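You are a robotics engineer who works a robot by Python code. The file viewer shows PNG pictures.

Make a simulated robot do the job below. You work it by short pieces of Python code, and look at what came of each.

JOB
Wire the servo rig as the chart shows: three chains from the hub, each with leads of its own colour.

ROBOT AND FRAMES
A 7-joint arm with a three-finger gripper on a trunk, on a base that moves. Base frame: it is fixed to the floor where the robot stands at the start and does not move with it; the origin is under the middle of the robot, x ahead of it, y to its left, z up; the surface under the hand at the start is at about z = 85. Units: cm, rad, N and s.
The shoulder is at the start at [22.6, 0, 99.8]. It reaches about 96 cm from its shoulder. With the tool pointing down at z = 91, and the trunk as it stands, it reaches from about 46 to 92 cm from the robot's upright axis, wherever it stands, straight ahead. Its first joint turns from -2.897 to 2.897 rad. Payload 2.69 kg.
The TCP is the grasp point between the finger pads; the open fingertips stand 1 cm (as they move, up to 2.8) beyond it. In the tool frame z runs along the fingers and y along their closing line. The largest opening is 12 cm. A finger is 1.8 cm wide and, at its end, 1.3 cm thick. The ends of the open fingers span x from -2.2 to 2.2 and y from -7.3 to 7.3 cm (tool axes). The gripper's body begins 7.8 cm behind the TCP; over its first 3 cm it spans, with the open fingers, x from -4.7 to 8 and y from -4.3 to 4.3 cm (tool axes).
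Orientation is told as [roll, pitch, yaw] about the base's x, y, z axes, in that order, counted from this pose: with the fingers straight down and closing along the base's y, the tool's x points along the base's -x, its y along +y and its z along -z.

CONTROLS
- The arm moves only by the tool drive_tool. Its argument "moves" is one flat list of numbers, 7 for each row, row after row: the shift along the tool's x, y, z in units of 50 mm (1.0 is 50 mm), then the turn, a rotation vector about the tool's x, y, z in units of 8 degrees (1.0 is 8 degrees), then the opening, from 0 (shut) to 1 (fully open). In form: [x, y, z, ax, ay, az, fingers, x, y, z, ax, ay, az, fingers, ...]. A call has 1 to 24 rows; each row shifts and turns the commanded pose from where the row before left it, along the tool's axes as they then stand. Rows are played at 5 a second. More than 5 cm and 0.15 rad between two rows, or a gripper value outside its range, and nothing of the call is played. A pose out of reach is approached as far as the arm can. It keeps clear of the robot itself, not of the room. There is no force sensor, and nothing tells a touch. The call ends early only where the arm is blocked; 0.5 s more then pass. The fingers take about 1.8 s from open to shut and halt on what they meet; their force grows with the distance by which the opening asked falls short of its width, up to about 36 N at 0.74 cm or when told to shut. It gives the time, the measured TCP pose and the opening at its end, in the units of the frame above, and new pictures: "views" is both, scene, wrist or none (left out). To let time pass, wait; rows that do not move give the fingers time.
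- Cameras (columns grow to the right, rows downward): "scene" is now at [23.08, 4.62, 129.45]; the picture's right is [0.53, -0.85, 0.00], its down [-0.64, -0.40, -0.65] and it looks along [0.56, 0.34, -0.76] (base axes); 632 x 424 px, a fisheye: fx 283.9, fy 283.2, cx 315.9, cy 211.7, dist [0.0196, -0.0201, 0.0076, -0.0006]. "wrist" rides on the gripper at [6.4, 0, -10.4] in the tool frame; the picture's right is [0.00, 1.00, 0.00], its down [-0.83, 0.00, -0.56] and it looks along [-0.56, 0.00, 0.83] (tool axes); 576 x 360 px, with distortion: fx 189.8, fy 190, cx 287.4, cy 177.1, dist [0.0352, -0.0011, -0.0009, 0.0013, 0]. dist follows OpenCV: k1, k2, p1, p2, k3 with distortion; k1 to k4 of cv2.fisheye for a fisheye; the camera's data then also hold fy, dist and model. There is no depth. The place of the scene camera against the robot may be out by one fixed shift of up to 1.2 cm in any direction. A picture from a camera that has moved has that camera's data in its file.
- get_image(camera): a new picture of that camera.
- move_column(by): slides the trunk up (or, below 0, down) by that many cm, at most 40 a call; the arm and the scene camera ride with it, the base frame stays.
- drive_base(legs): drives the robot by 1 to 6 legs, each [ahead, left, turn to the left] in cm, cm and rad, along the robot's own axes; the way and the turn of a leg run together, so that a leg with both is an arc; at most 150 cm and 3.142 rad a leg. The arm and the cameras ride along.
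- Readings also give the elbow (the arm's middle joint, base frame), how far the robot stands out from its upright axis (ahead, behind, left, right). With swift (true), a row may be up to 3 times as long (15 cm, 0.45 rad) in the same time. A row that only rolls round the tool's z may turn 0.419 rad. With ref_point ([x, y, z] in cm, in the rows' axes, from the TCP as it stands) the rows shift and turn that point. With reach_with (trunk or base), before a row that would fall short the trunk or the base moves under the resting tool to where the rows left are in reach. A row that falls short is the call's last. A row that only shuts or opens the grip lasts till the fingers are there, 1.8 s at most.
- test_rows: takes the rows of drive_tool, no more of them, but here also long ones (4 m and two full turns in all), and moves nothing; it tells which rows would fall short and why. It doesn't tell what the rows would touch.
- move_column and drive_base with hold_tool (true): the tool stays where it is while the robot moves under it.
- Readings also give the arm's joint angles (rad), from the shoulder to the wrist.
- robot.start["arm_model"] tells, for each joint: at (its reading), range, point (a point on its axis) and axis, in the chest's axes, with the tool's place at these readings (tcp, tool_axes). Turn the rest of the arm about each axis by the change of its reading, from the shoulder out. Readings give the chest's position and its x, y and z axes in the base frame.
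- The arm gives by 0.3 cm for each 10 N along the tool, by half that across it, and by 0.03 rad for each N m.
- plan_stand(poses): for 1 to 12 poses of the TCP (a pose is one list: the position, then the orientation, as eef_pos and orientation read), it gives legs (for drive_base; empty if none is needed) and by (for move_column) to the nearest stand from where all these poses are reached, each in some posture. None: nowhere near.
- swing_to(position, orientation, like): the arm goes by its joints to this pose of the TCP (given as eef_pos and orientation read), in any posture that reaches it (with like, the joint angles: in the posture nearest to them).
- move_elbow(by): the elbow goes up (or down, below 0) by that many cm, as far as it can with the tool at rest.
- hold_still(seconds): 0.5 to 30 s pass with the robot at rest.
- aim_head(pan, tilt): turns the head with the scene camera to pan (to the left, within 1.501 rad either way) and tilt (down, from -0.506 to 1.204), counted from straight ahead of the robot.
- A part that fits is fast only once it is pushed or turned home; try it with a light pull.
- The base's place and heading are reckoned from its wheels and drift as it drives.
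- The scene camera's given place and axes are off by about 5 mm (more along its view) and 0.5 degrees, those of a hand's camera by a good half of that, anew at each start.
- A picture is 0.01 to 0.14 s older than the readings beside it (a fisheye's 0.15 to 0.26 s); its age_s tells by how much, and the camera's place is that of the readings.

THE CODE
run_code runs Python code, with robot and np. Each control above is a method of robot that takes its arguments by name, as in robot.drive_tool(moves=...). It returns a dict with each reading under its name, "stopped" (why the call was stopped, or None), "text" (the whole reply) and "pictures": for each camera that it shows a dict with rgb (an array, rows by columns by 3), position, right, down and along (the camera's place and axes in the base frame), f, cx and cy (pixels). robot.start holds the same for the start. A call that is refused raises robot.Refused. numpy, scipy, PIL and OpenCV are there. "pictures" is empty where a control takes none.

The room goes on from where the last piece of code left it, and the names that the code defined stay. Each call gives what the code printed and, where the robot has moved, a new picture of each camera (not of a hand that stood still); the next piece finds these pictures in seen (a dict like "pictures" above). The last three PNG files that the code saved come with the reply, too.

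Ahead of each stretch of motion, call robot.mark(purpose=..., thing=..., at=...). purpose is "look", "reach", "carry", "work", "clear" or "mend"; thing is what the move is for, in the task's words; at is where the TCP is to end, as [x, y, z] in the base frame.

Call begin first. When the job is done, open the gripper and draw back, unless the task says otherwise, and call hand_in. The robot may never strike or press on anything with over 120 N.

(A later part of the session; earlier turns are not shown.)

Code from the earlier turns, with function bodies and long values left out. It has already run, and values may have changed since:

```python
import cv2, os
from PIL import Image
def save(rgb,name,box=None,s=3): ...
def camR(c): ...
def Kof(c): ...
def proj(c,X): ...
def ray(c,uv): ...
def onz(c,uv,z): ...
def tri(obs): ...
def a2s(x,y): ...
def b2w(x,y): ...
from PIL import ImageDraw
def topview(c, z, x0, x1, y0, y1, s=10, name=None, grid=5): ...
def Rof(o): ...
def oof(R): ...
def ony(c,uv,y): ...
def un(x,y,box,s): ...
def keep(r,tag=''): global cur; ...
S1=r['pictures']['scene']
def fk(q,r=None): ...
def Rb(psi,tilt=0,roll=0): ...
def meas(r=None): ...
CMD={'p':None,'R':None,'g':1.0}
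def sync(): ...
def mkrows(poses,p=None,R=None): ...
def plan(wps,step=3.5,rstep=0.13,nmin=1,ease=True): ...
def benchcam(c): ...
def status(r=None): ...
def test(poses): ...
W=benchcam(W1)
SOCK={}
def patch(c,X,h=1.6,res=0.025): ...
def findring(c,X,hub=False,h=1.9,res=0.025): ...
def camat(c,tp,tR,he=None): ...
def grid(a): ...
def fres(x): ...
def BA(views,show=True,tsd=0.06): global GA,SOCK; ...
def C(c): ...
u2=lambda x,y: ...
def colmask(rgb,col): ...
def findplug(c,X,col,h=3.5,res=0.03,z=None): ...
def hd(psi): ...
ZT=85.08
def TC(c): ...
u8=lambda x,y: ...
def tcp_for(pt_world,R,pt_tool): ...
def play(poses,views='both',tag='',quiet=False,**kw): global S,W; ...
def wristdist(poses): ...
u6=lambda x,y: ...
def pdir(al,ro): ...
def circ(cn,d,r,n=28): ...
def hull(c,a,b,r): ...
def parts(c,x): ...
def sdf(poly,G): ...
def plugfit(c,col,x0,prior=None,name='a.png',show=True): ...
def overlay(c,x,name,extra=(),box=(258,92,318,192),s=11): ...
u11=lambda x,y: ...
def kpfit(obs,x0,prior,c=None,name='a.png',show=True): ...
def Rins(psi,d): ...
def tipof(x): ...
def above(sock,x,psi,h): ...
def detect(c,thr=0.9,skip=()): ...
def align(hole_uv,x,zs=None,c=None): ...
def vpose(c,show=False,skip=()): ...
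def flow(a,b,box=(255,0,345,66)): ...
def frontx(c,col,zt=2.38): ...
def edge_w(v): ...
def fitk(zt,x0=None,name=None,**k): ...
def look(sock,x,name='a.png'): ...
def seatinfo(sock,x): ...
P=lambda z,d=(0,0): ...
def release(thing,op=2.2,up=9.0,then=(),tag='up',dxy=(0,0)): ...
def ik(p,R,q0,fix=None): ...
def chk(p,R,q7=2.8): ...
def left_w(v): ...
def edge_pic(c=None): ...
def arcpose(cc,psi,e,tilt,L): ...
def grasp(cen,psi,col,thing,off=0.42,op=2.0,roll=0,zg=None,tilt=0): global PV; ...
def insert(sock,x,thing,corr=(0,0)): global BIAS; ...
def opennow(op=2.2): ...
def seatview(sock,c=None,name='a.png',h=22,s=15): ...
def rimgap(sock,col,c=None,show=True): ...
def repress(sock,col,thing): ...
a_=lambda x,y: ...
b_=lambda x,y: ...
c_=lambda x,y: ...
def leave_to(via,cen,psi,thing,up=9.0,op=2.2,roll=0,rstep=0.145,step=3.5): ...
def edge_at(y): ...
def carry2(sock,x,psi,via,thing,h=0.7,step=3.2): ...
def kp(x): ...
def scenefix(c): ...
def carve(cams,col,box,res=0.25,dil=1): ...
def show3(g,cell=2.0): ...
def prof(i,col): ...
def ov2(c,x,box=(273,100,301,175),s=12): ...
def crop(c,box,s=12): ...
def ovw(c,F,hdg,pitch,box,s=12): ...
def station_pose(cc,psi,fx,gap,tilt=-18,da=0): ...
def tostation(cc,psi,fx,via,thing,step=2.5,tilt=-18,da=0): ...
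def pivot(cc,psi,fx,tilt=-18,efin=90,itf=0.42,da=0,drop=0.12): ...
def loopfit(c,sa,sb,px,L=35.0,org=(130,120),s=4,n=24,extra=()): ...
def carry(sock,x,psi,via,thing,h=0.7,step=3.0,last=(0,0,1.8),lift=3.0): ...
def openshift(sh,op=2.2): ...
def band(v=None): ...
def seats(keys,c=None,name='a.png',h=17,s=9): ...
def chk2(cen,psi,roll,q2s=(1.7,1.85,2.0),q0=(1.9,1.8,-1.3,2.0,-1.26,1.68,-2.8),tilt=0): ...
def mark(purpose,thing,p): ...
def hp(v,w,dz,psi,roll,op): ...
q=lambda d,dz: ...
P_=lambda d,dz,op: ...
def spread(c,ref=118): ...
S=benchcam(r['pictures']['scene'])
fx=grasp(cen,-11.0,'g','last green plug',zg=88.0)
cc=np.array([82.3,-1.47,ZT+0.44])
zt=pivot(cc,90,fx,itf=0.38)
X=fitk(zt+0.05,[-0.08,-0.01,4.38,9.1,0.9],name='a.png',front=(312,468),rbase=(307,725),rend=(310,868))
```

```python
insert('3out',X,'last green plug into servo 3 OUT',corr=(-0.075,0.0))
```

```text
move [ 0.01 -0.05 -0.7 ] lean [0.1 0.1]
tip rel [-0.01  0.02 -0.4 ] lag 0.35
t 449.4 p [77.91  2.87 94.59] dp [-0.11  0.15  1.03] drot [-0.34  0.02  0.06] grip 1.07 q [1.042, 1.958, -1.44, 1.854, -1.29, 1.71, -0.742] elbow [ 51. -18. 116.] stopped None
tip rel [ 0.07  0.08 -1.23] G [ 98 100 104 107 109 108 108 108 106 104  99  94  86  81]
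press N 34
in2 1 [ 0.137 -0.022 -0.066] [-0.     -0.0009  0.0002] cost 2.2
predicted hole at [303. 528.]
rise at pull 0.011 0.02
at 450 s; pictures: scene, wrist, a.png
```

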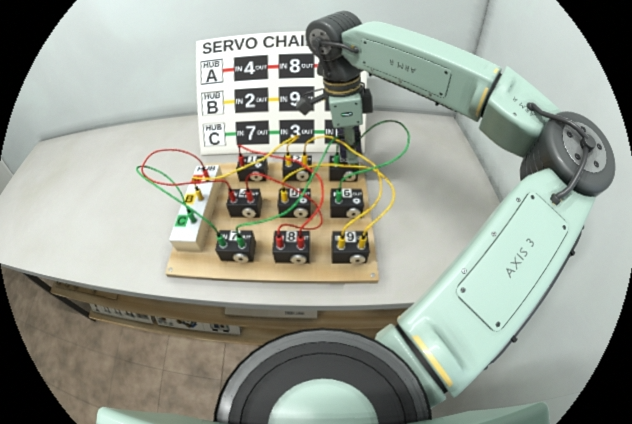

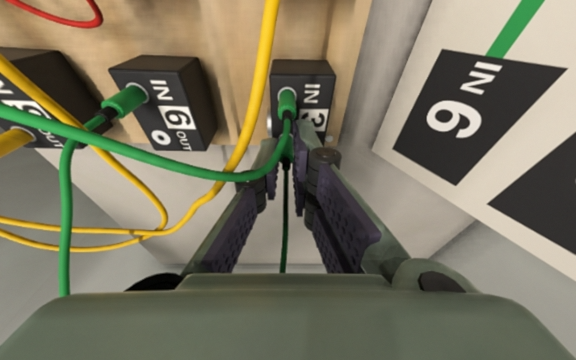

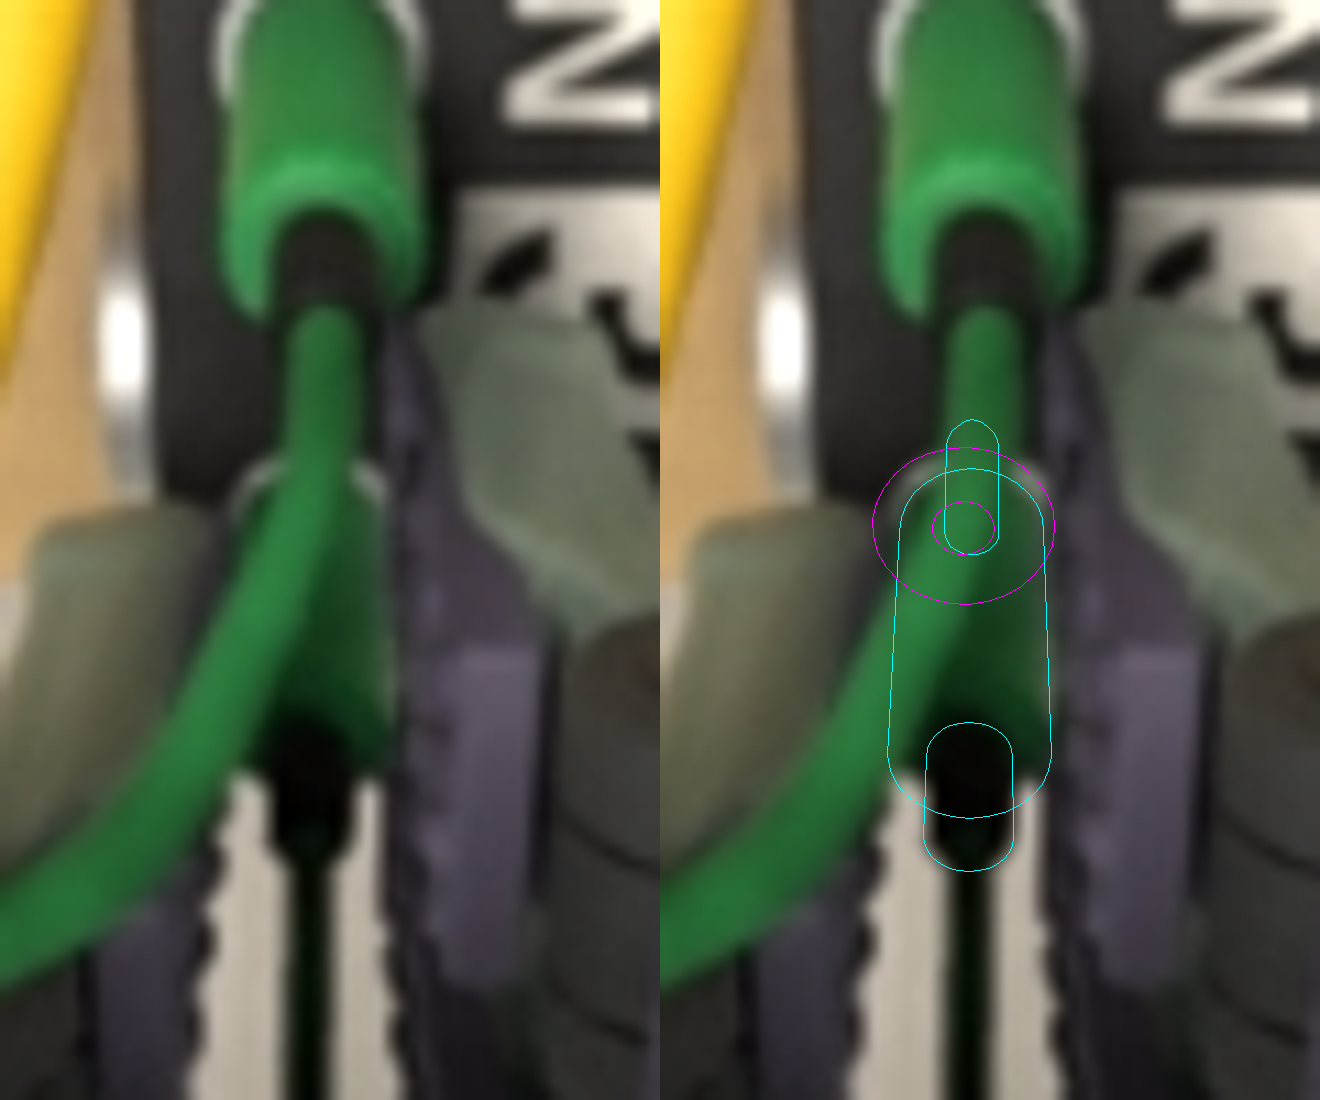

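```python
save(W['rgb'],'b.png',(80,60,200,160),8)
seats(['6in','8in','B','1in','2in','7out'],name='c.png')
```

```text
at 450 s; pictures: b.png, c.png
```

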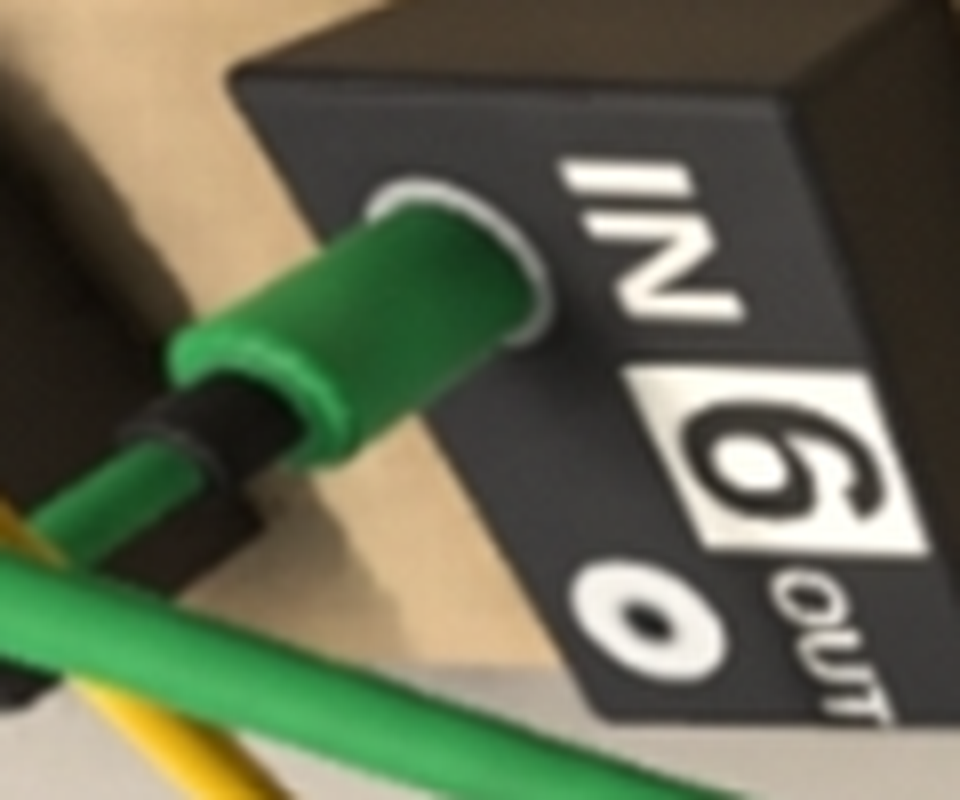

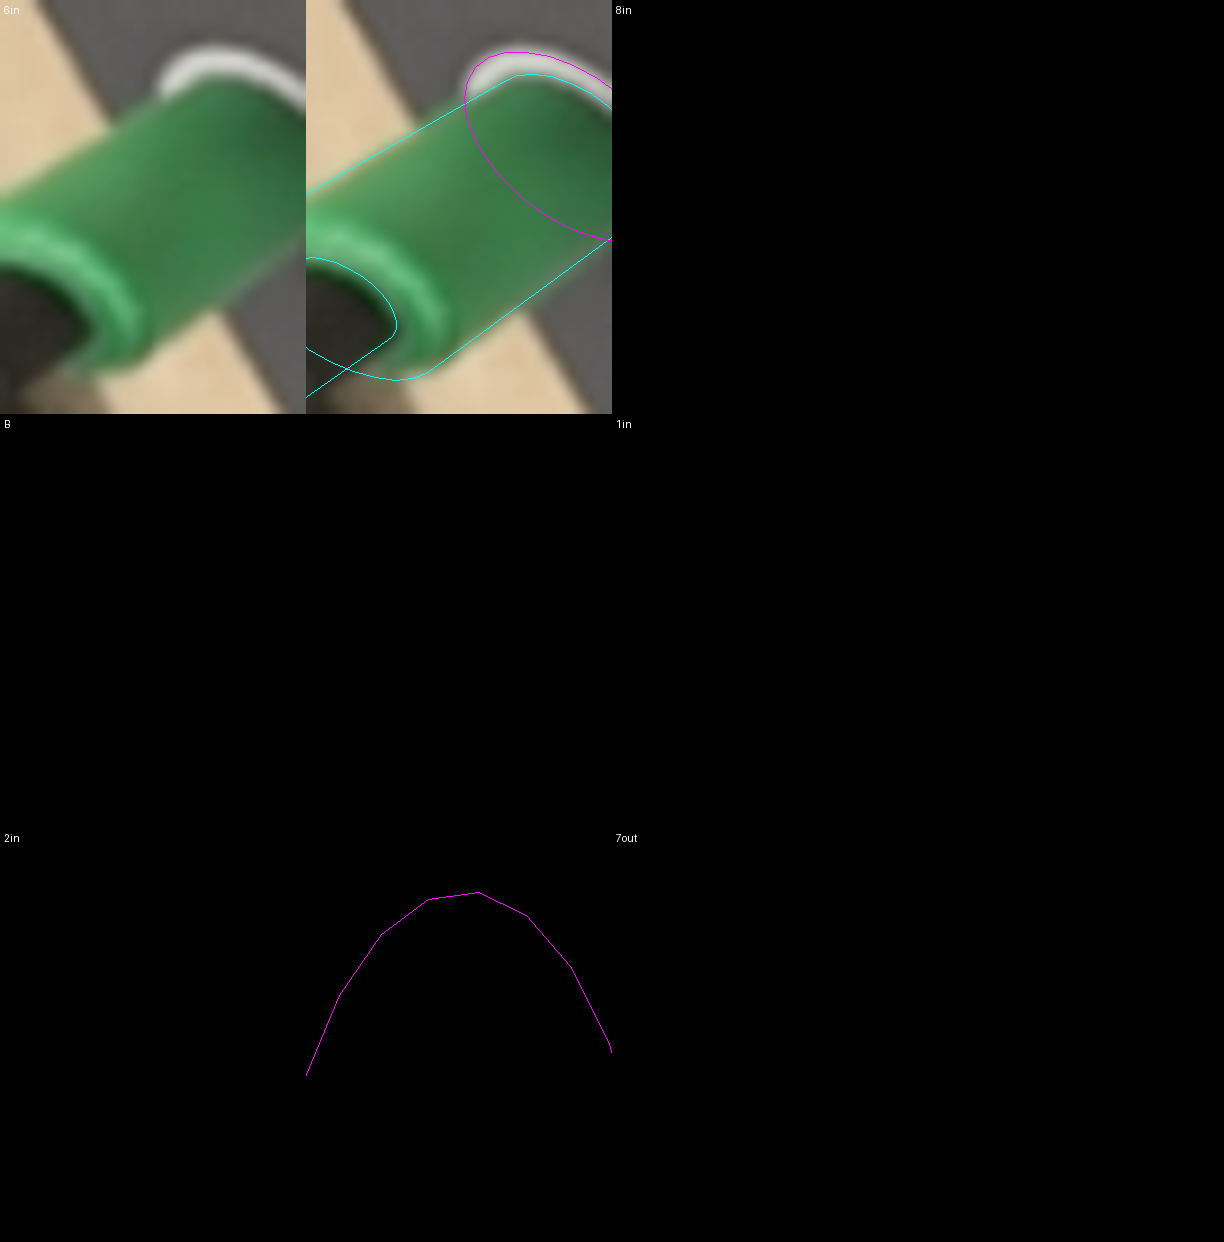

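```python
R=CMD['R']; p=CMD['p'].copy(); p[2]=CMD['zn']; end=np.array([71,-6,112.0])
mark('clear','last green plug',end)
play([(p,R,0.0),(p,R,1.6/12),(p+[0.1,-0.15,0.4],R,2.2/12)],views='none',tag='open',quiet=True)
q=CMD['p'].copy()
pp=plan([(q+[0.1,0.1,4.5],None,None),(q+[0,0,11],Rb(90,-5,0),2.6),(end,Rb(90,0,0),6.0)],step=3.0); print(len(pp),wristdist(pp))
play(pp,tag='end')
save(S['rgb'],'c.png',(130,110,420,295),5)
```

```text
10 (np.float64(49.8), np.float64(55.0))
t 454.0 p [ 70.83  -5.96 112.32] dp [-0.17  0.04  0.32] drot [0.06 0.11 0.07] grip 5.98 q [1.33, 2.03, -1.049, 1.646, -1.019, 1.997, -1.007] elbow [ 42. -21. 120.] stopped None
at 454 s; pictures: scene, wrist, c.png
```

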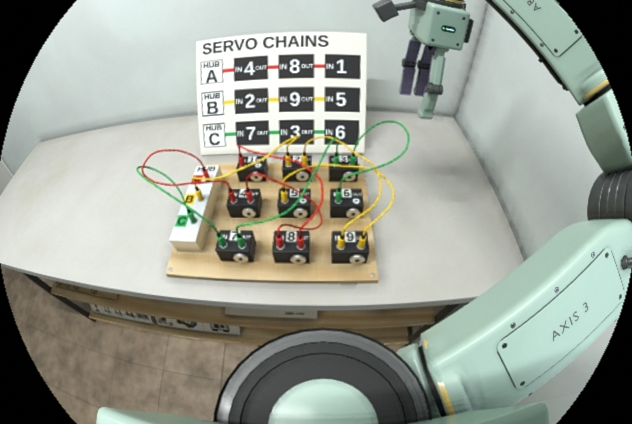

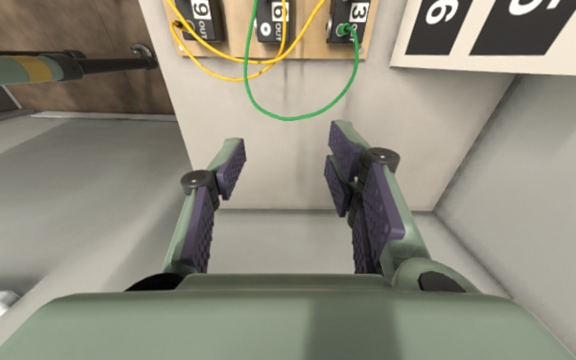

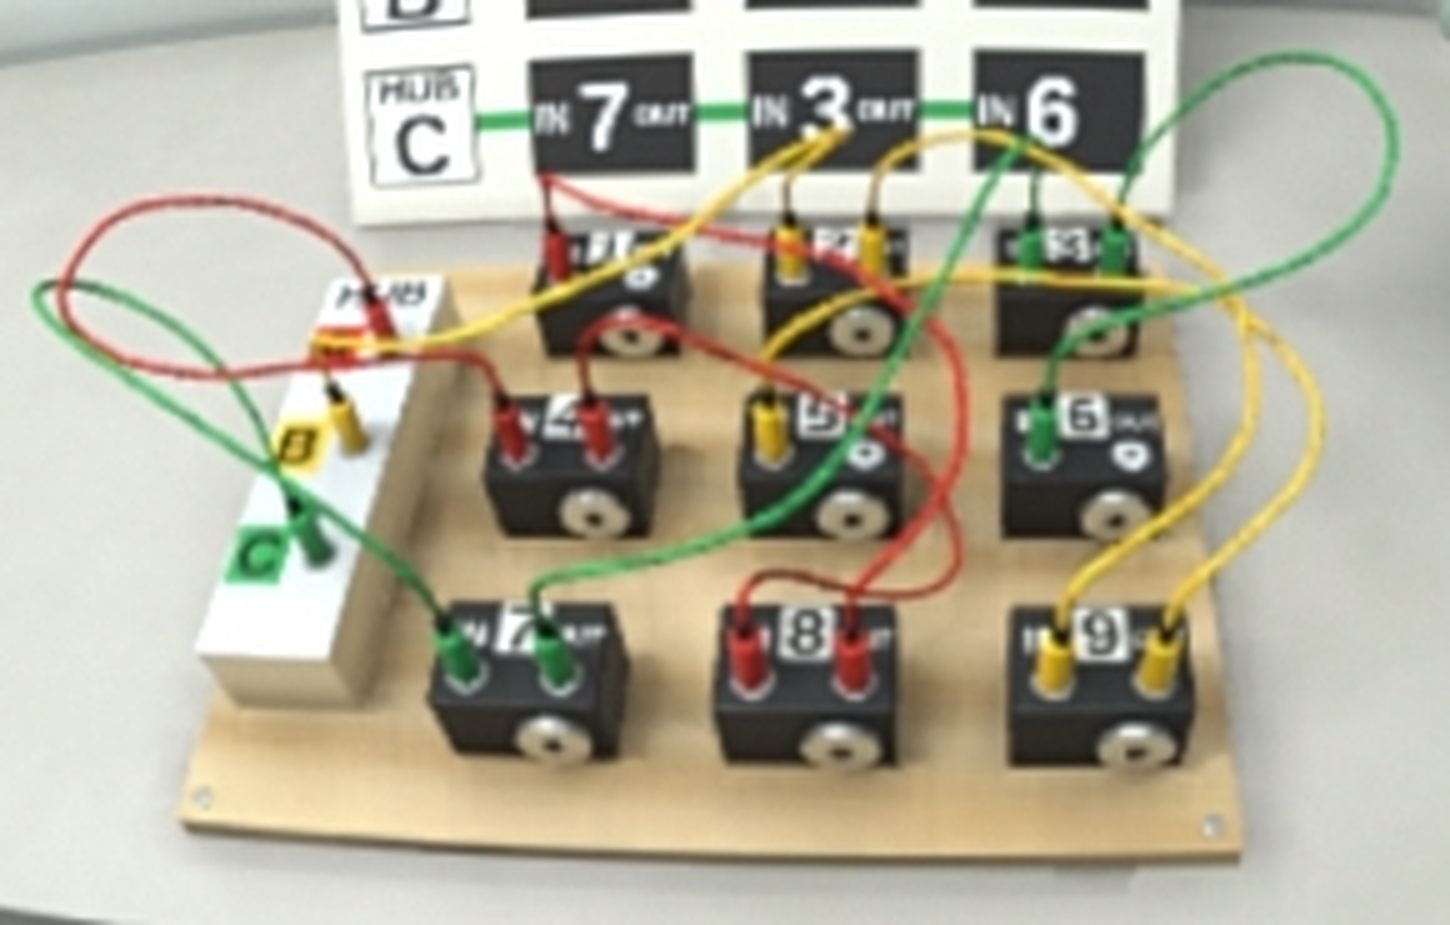

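```python
ims=[np.asarray(robot.get_image(camera='scene')['pictures']['scene']['rgb'],np.float32) for _ in range(6)]
print([round(float(np.abs(i-ims[0]).mean()),2) for i in ims])
S2=dict(S); S2['rgb']=np.mean(ims,0).round().astype(np.uint8); Sf=scenefix(S2)
keys=['A','4in','4out','8in','8out','1in','B','2in','2out','9in','9out','5in','C','7in','7out','3in','3out','6in']
out=Image.new('RGB',(6*240,3*360))
for i,k in enumerate(keys):
    # rectify onto the upright plane through the socket that faces the camera
    d=SOCK[k]-Sf['position']; d[2]=0; d/=np.linalg.norm(d); s=np.array([d[1],-d[0],0])
    a,z=np.meshgrid((np.arange(240)-120)/60,(270-np.arange(360))/60)
    P3=SOCK[k]+a[...,None]*s+z[...,None]*[0,0,1]
    uv=proj(Sf,P3.reshape(-1,3)).reshape(360,240,2).astype(np.float32)
    im=Image.fromarray(cv2.remap(S2['rgb'],uv[...,0],uv[...,1],cv2.INTER_LANCZOS4)); dr=ImageDraw.Draw(im)
    for zz in (0,2.6): dr.line((0,270-zz*60,50,270-zz*60),fill=(0,255,255)); dr.line((190,270-zz*60,240,270-zz*60),fill=(0,255,255))
    dr.text((4,4),k,fill=(255,0,255)); out.paste(im,((i%6)*240,(i//6)*360))
out.save('a.png'); save(S2['rgb'],'b.png',(130,20,420,295),4)
seats(['3out','9out'],name='c.png')
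```

```text
[0.0, 0.82, 0.82, 0.82, 0.82, 0.82]
at 454 s; pictures: a.png, b.png, c.png
```

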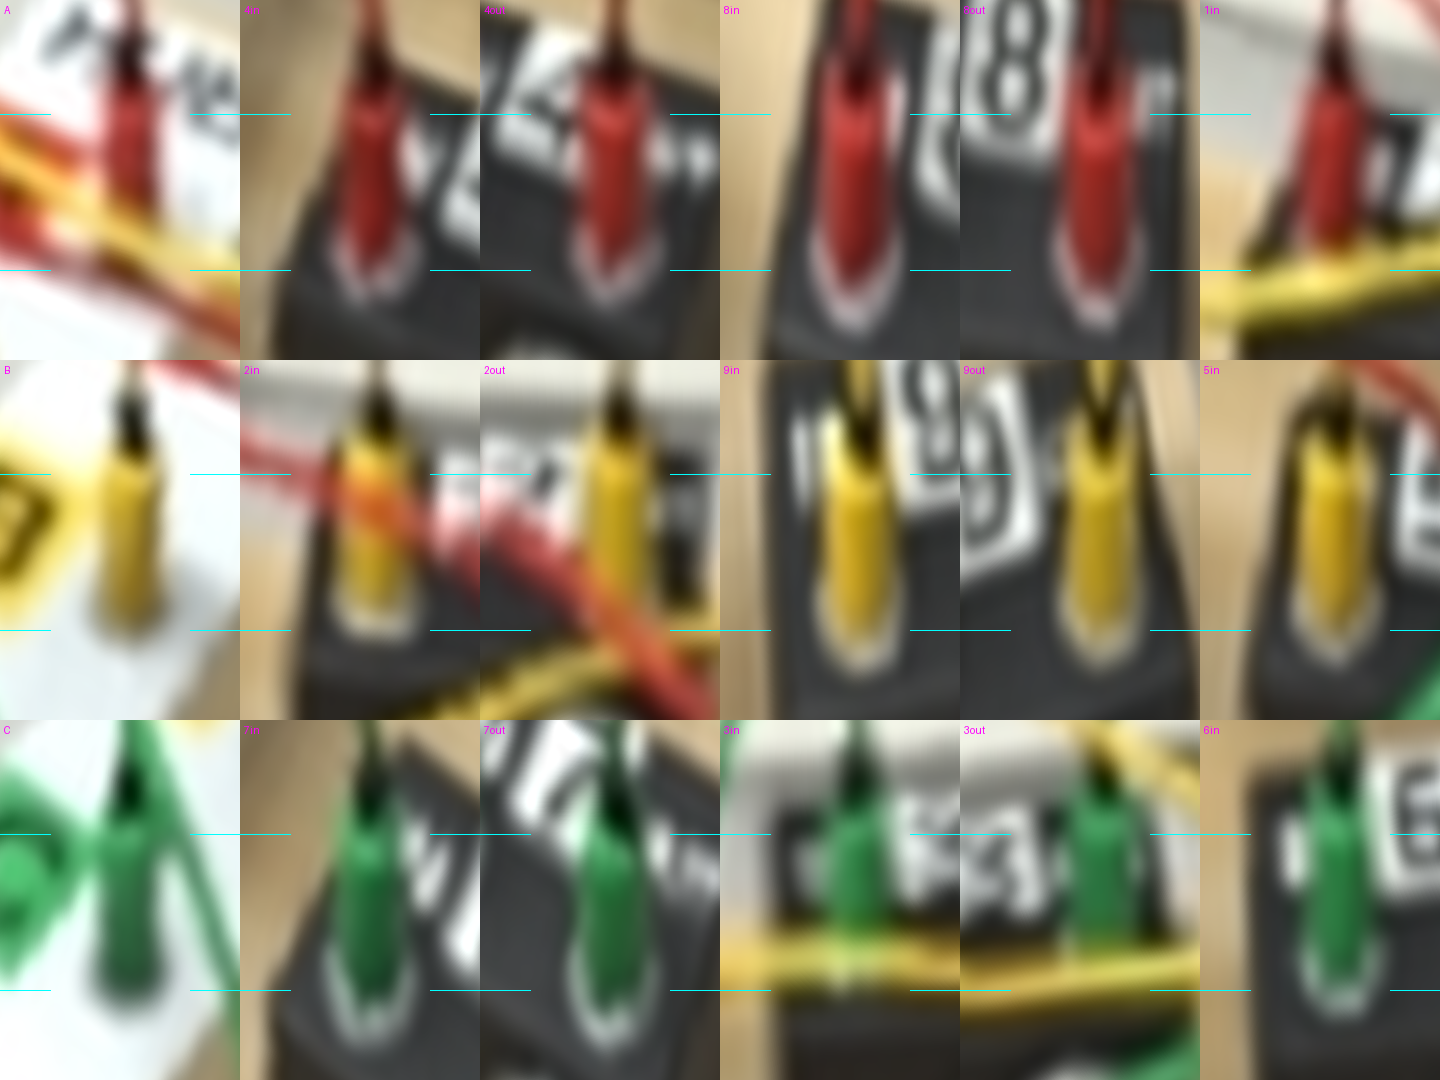

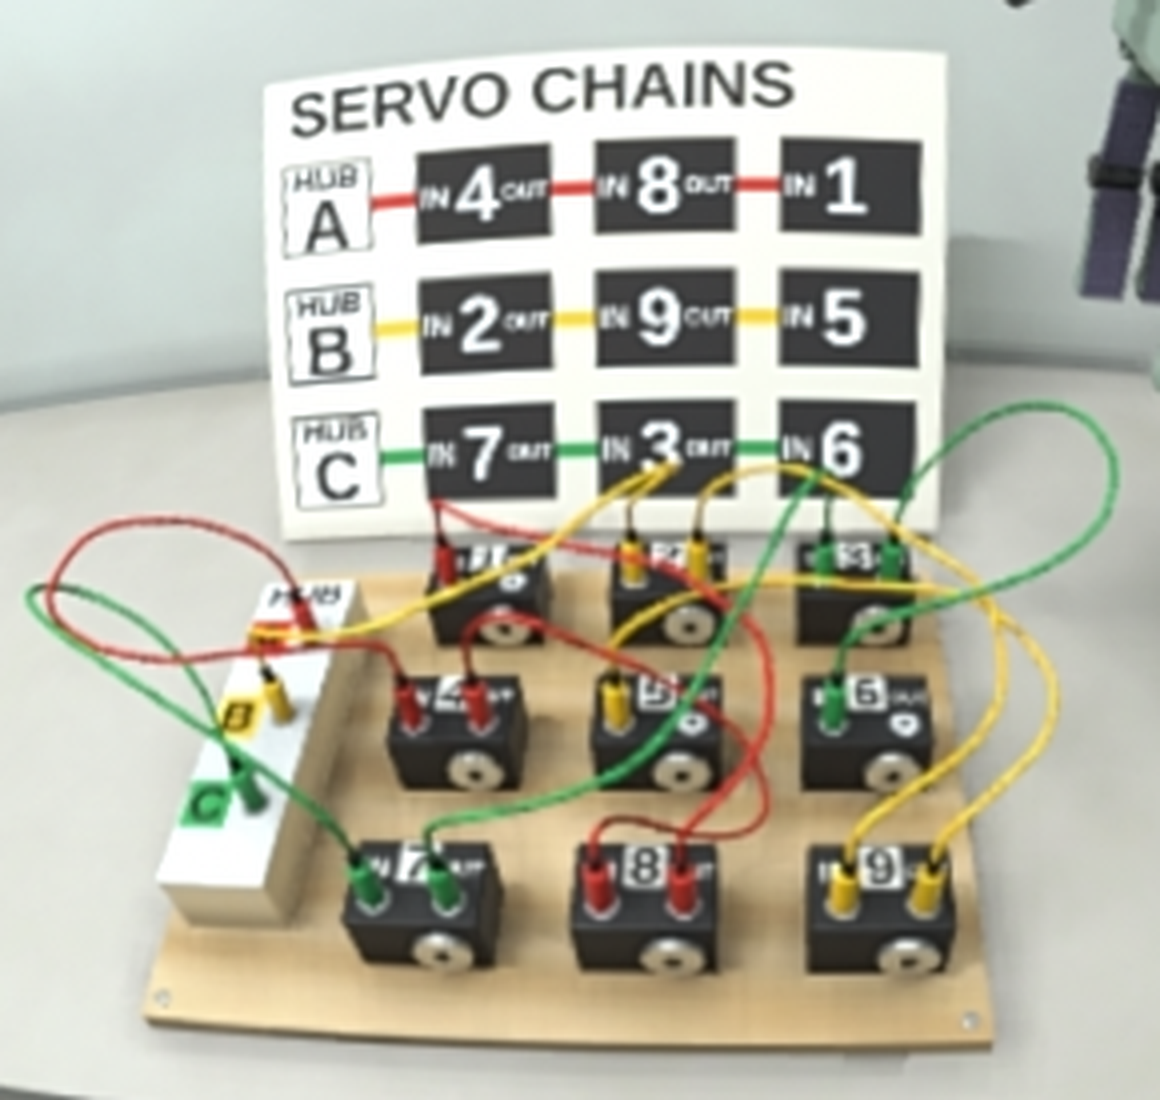

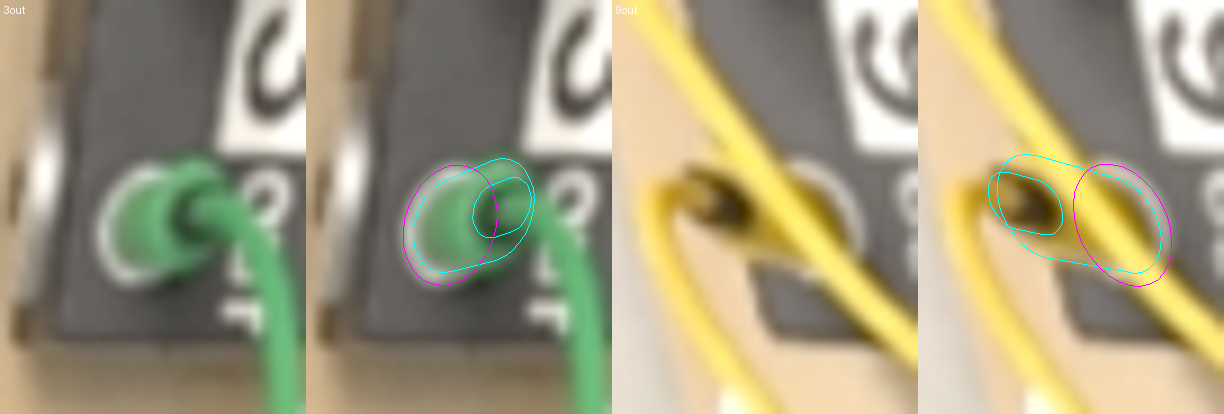

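```python
rgbf=np.mean(ims,0).astype(np.float32); ob={}
for k in keys:
    d=SOCK[k]-Sf['position']; d[2]=0; d/=np.linalg.norm(d); s=np.array([d[1],-d[0],0])
    zz=np.arange(2.2,3.8,0.02); a,z=np.meshgrid(np.arange(0.0,0.32,0.04),zz)
    uv=proj(Sf,(SOCK[k]+a[...,None]*s+z[...,None]*[0,0,1]).reshape(-1,3)).reshape(a.shape+(2,)).astype(np.float32)
    pr=cv2.remap(rgbf,uv[...,0],uv[...,1],cv2.INTER_CUBIC).max(2).mean(1)
    i0=pr[:35].argmax(); i1=i0+pr[i0:].argmin(); h=(pr[i0]+pr[i1])/2; j=i0+np.argmax(pr[i0:]<h); ob[k]=zz[j]
A_=np.array([[1,SOCK[k][0]-68,SOCK[k][1]-17] for k in keys]); y=np.array([ob[k] for k in keys]); co=np.linalg.lstsq(A_,y,rcond=None)[0]
print({k:round(float(r),2) for k,r in zip(keys,y-A_@co)})
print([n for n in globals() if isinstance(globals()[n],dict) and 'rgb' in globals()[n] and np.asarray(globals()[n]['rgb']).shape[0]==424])
print(robot.start['pictures']['scene']['position'], S['position'])
```

```text
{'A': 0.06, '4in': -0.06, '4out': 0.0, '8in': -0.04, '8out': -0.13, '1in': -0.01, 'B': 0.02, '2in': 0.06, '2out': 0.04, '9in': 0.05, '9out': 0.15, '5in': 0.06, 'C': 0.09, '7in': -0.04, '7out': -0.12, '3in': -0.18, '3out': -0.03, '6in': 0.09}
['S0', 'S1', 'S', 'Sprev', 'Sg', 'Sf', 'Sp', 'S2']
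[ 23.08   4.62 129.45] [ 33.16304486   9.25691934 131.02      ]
at 454 s; pictures: none, as the robot has not moved
```

```python
print(S1['position'],S1['along'],S['along'])
a=topview(S1,86.15,48,100,-22,52,s=9,grid=10); b=topview(S2,86.15,48,100,-22,52,s=9,grid=10)
o=Image.new('RGB',(a.width*2,a.height)); o.paste(a,(0,0)); o.paste(b,(a.width,0)); o.save('a.png')
save(S1['rgb'],'b.png',None,1.5)
```

```text
[ 28.91  18.69 129.09] [ 0.5937  0.1846 -0.7832] [ 0.62170715 -0.0003981  -0.7832    ]
at 454 s; pictures: a.png, b.png
```

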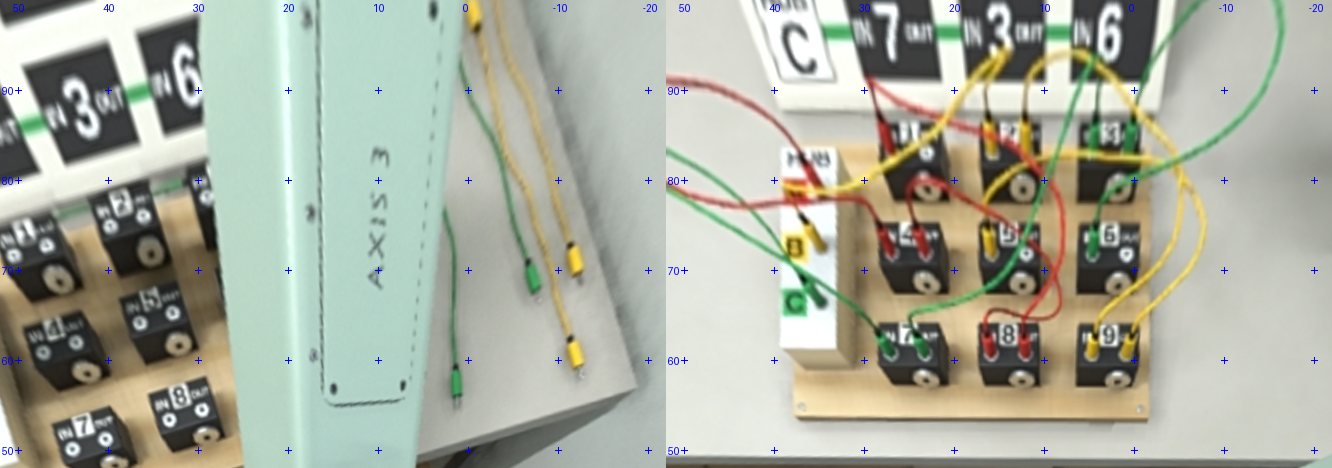

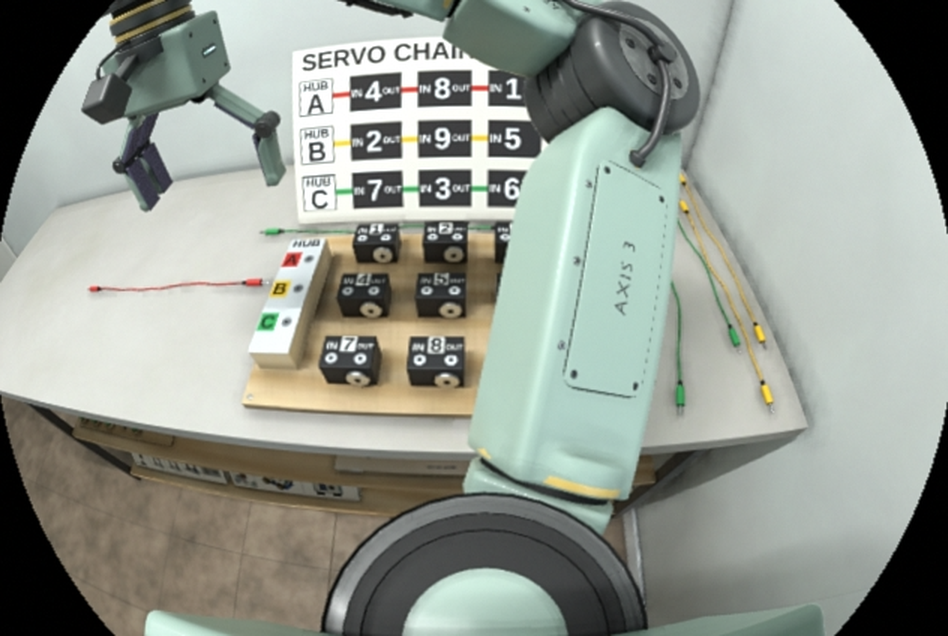

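Request:
hand_in()

```text
Handed in.
```

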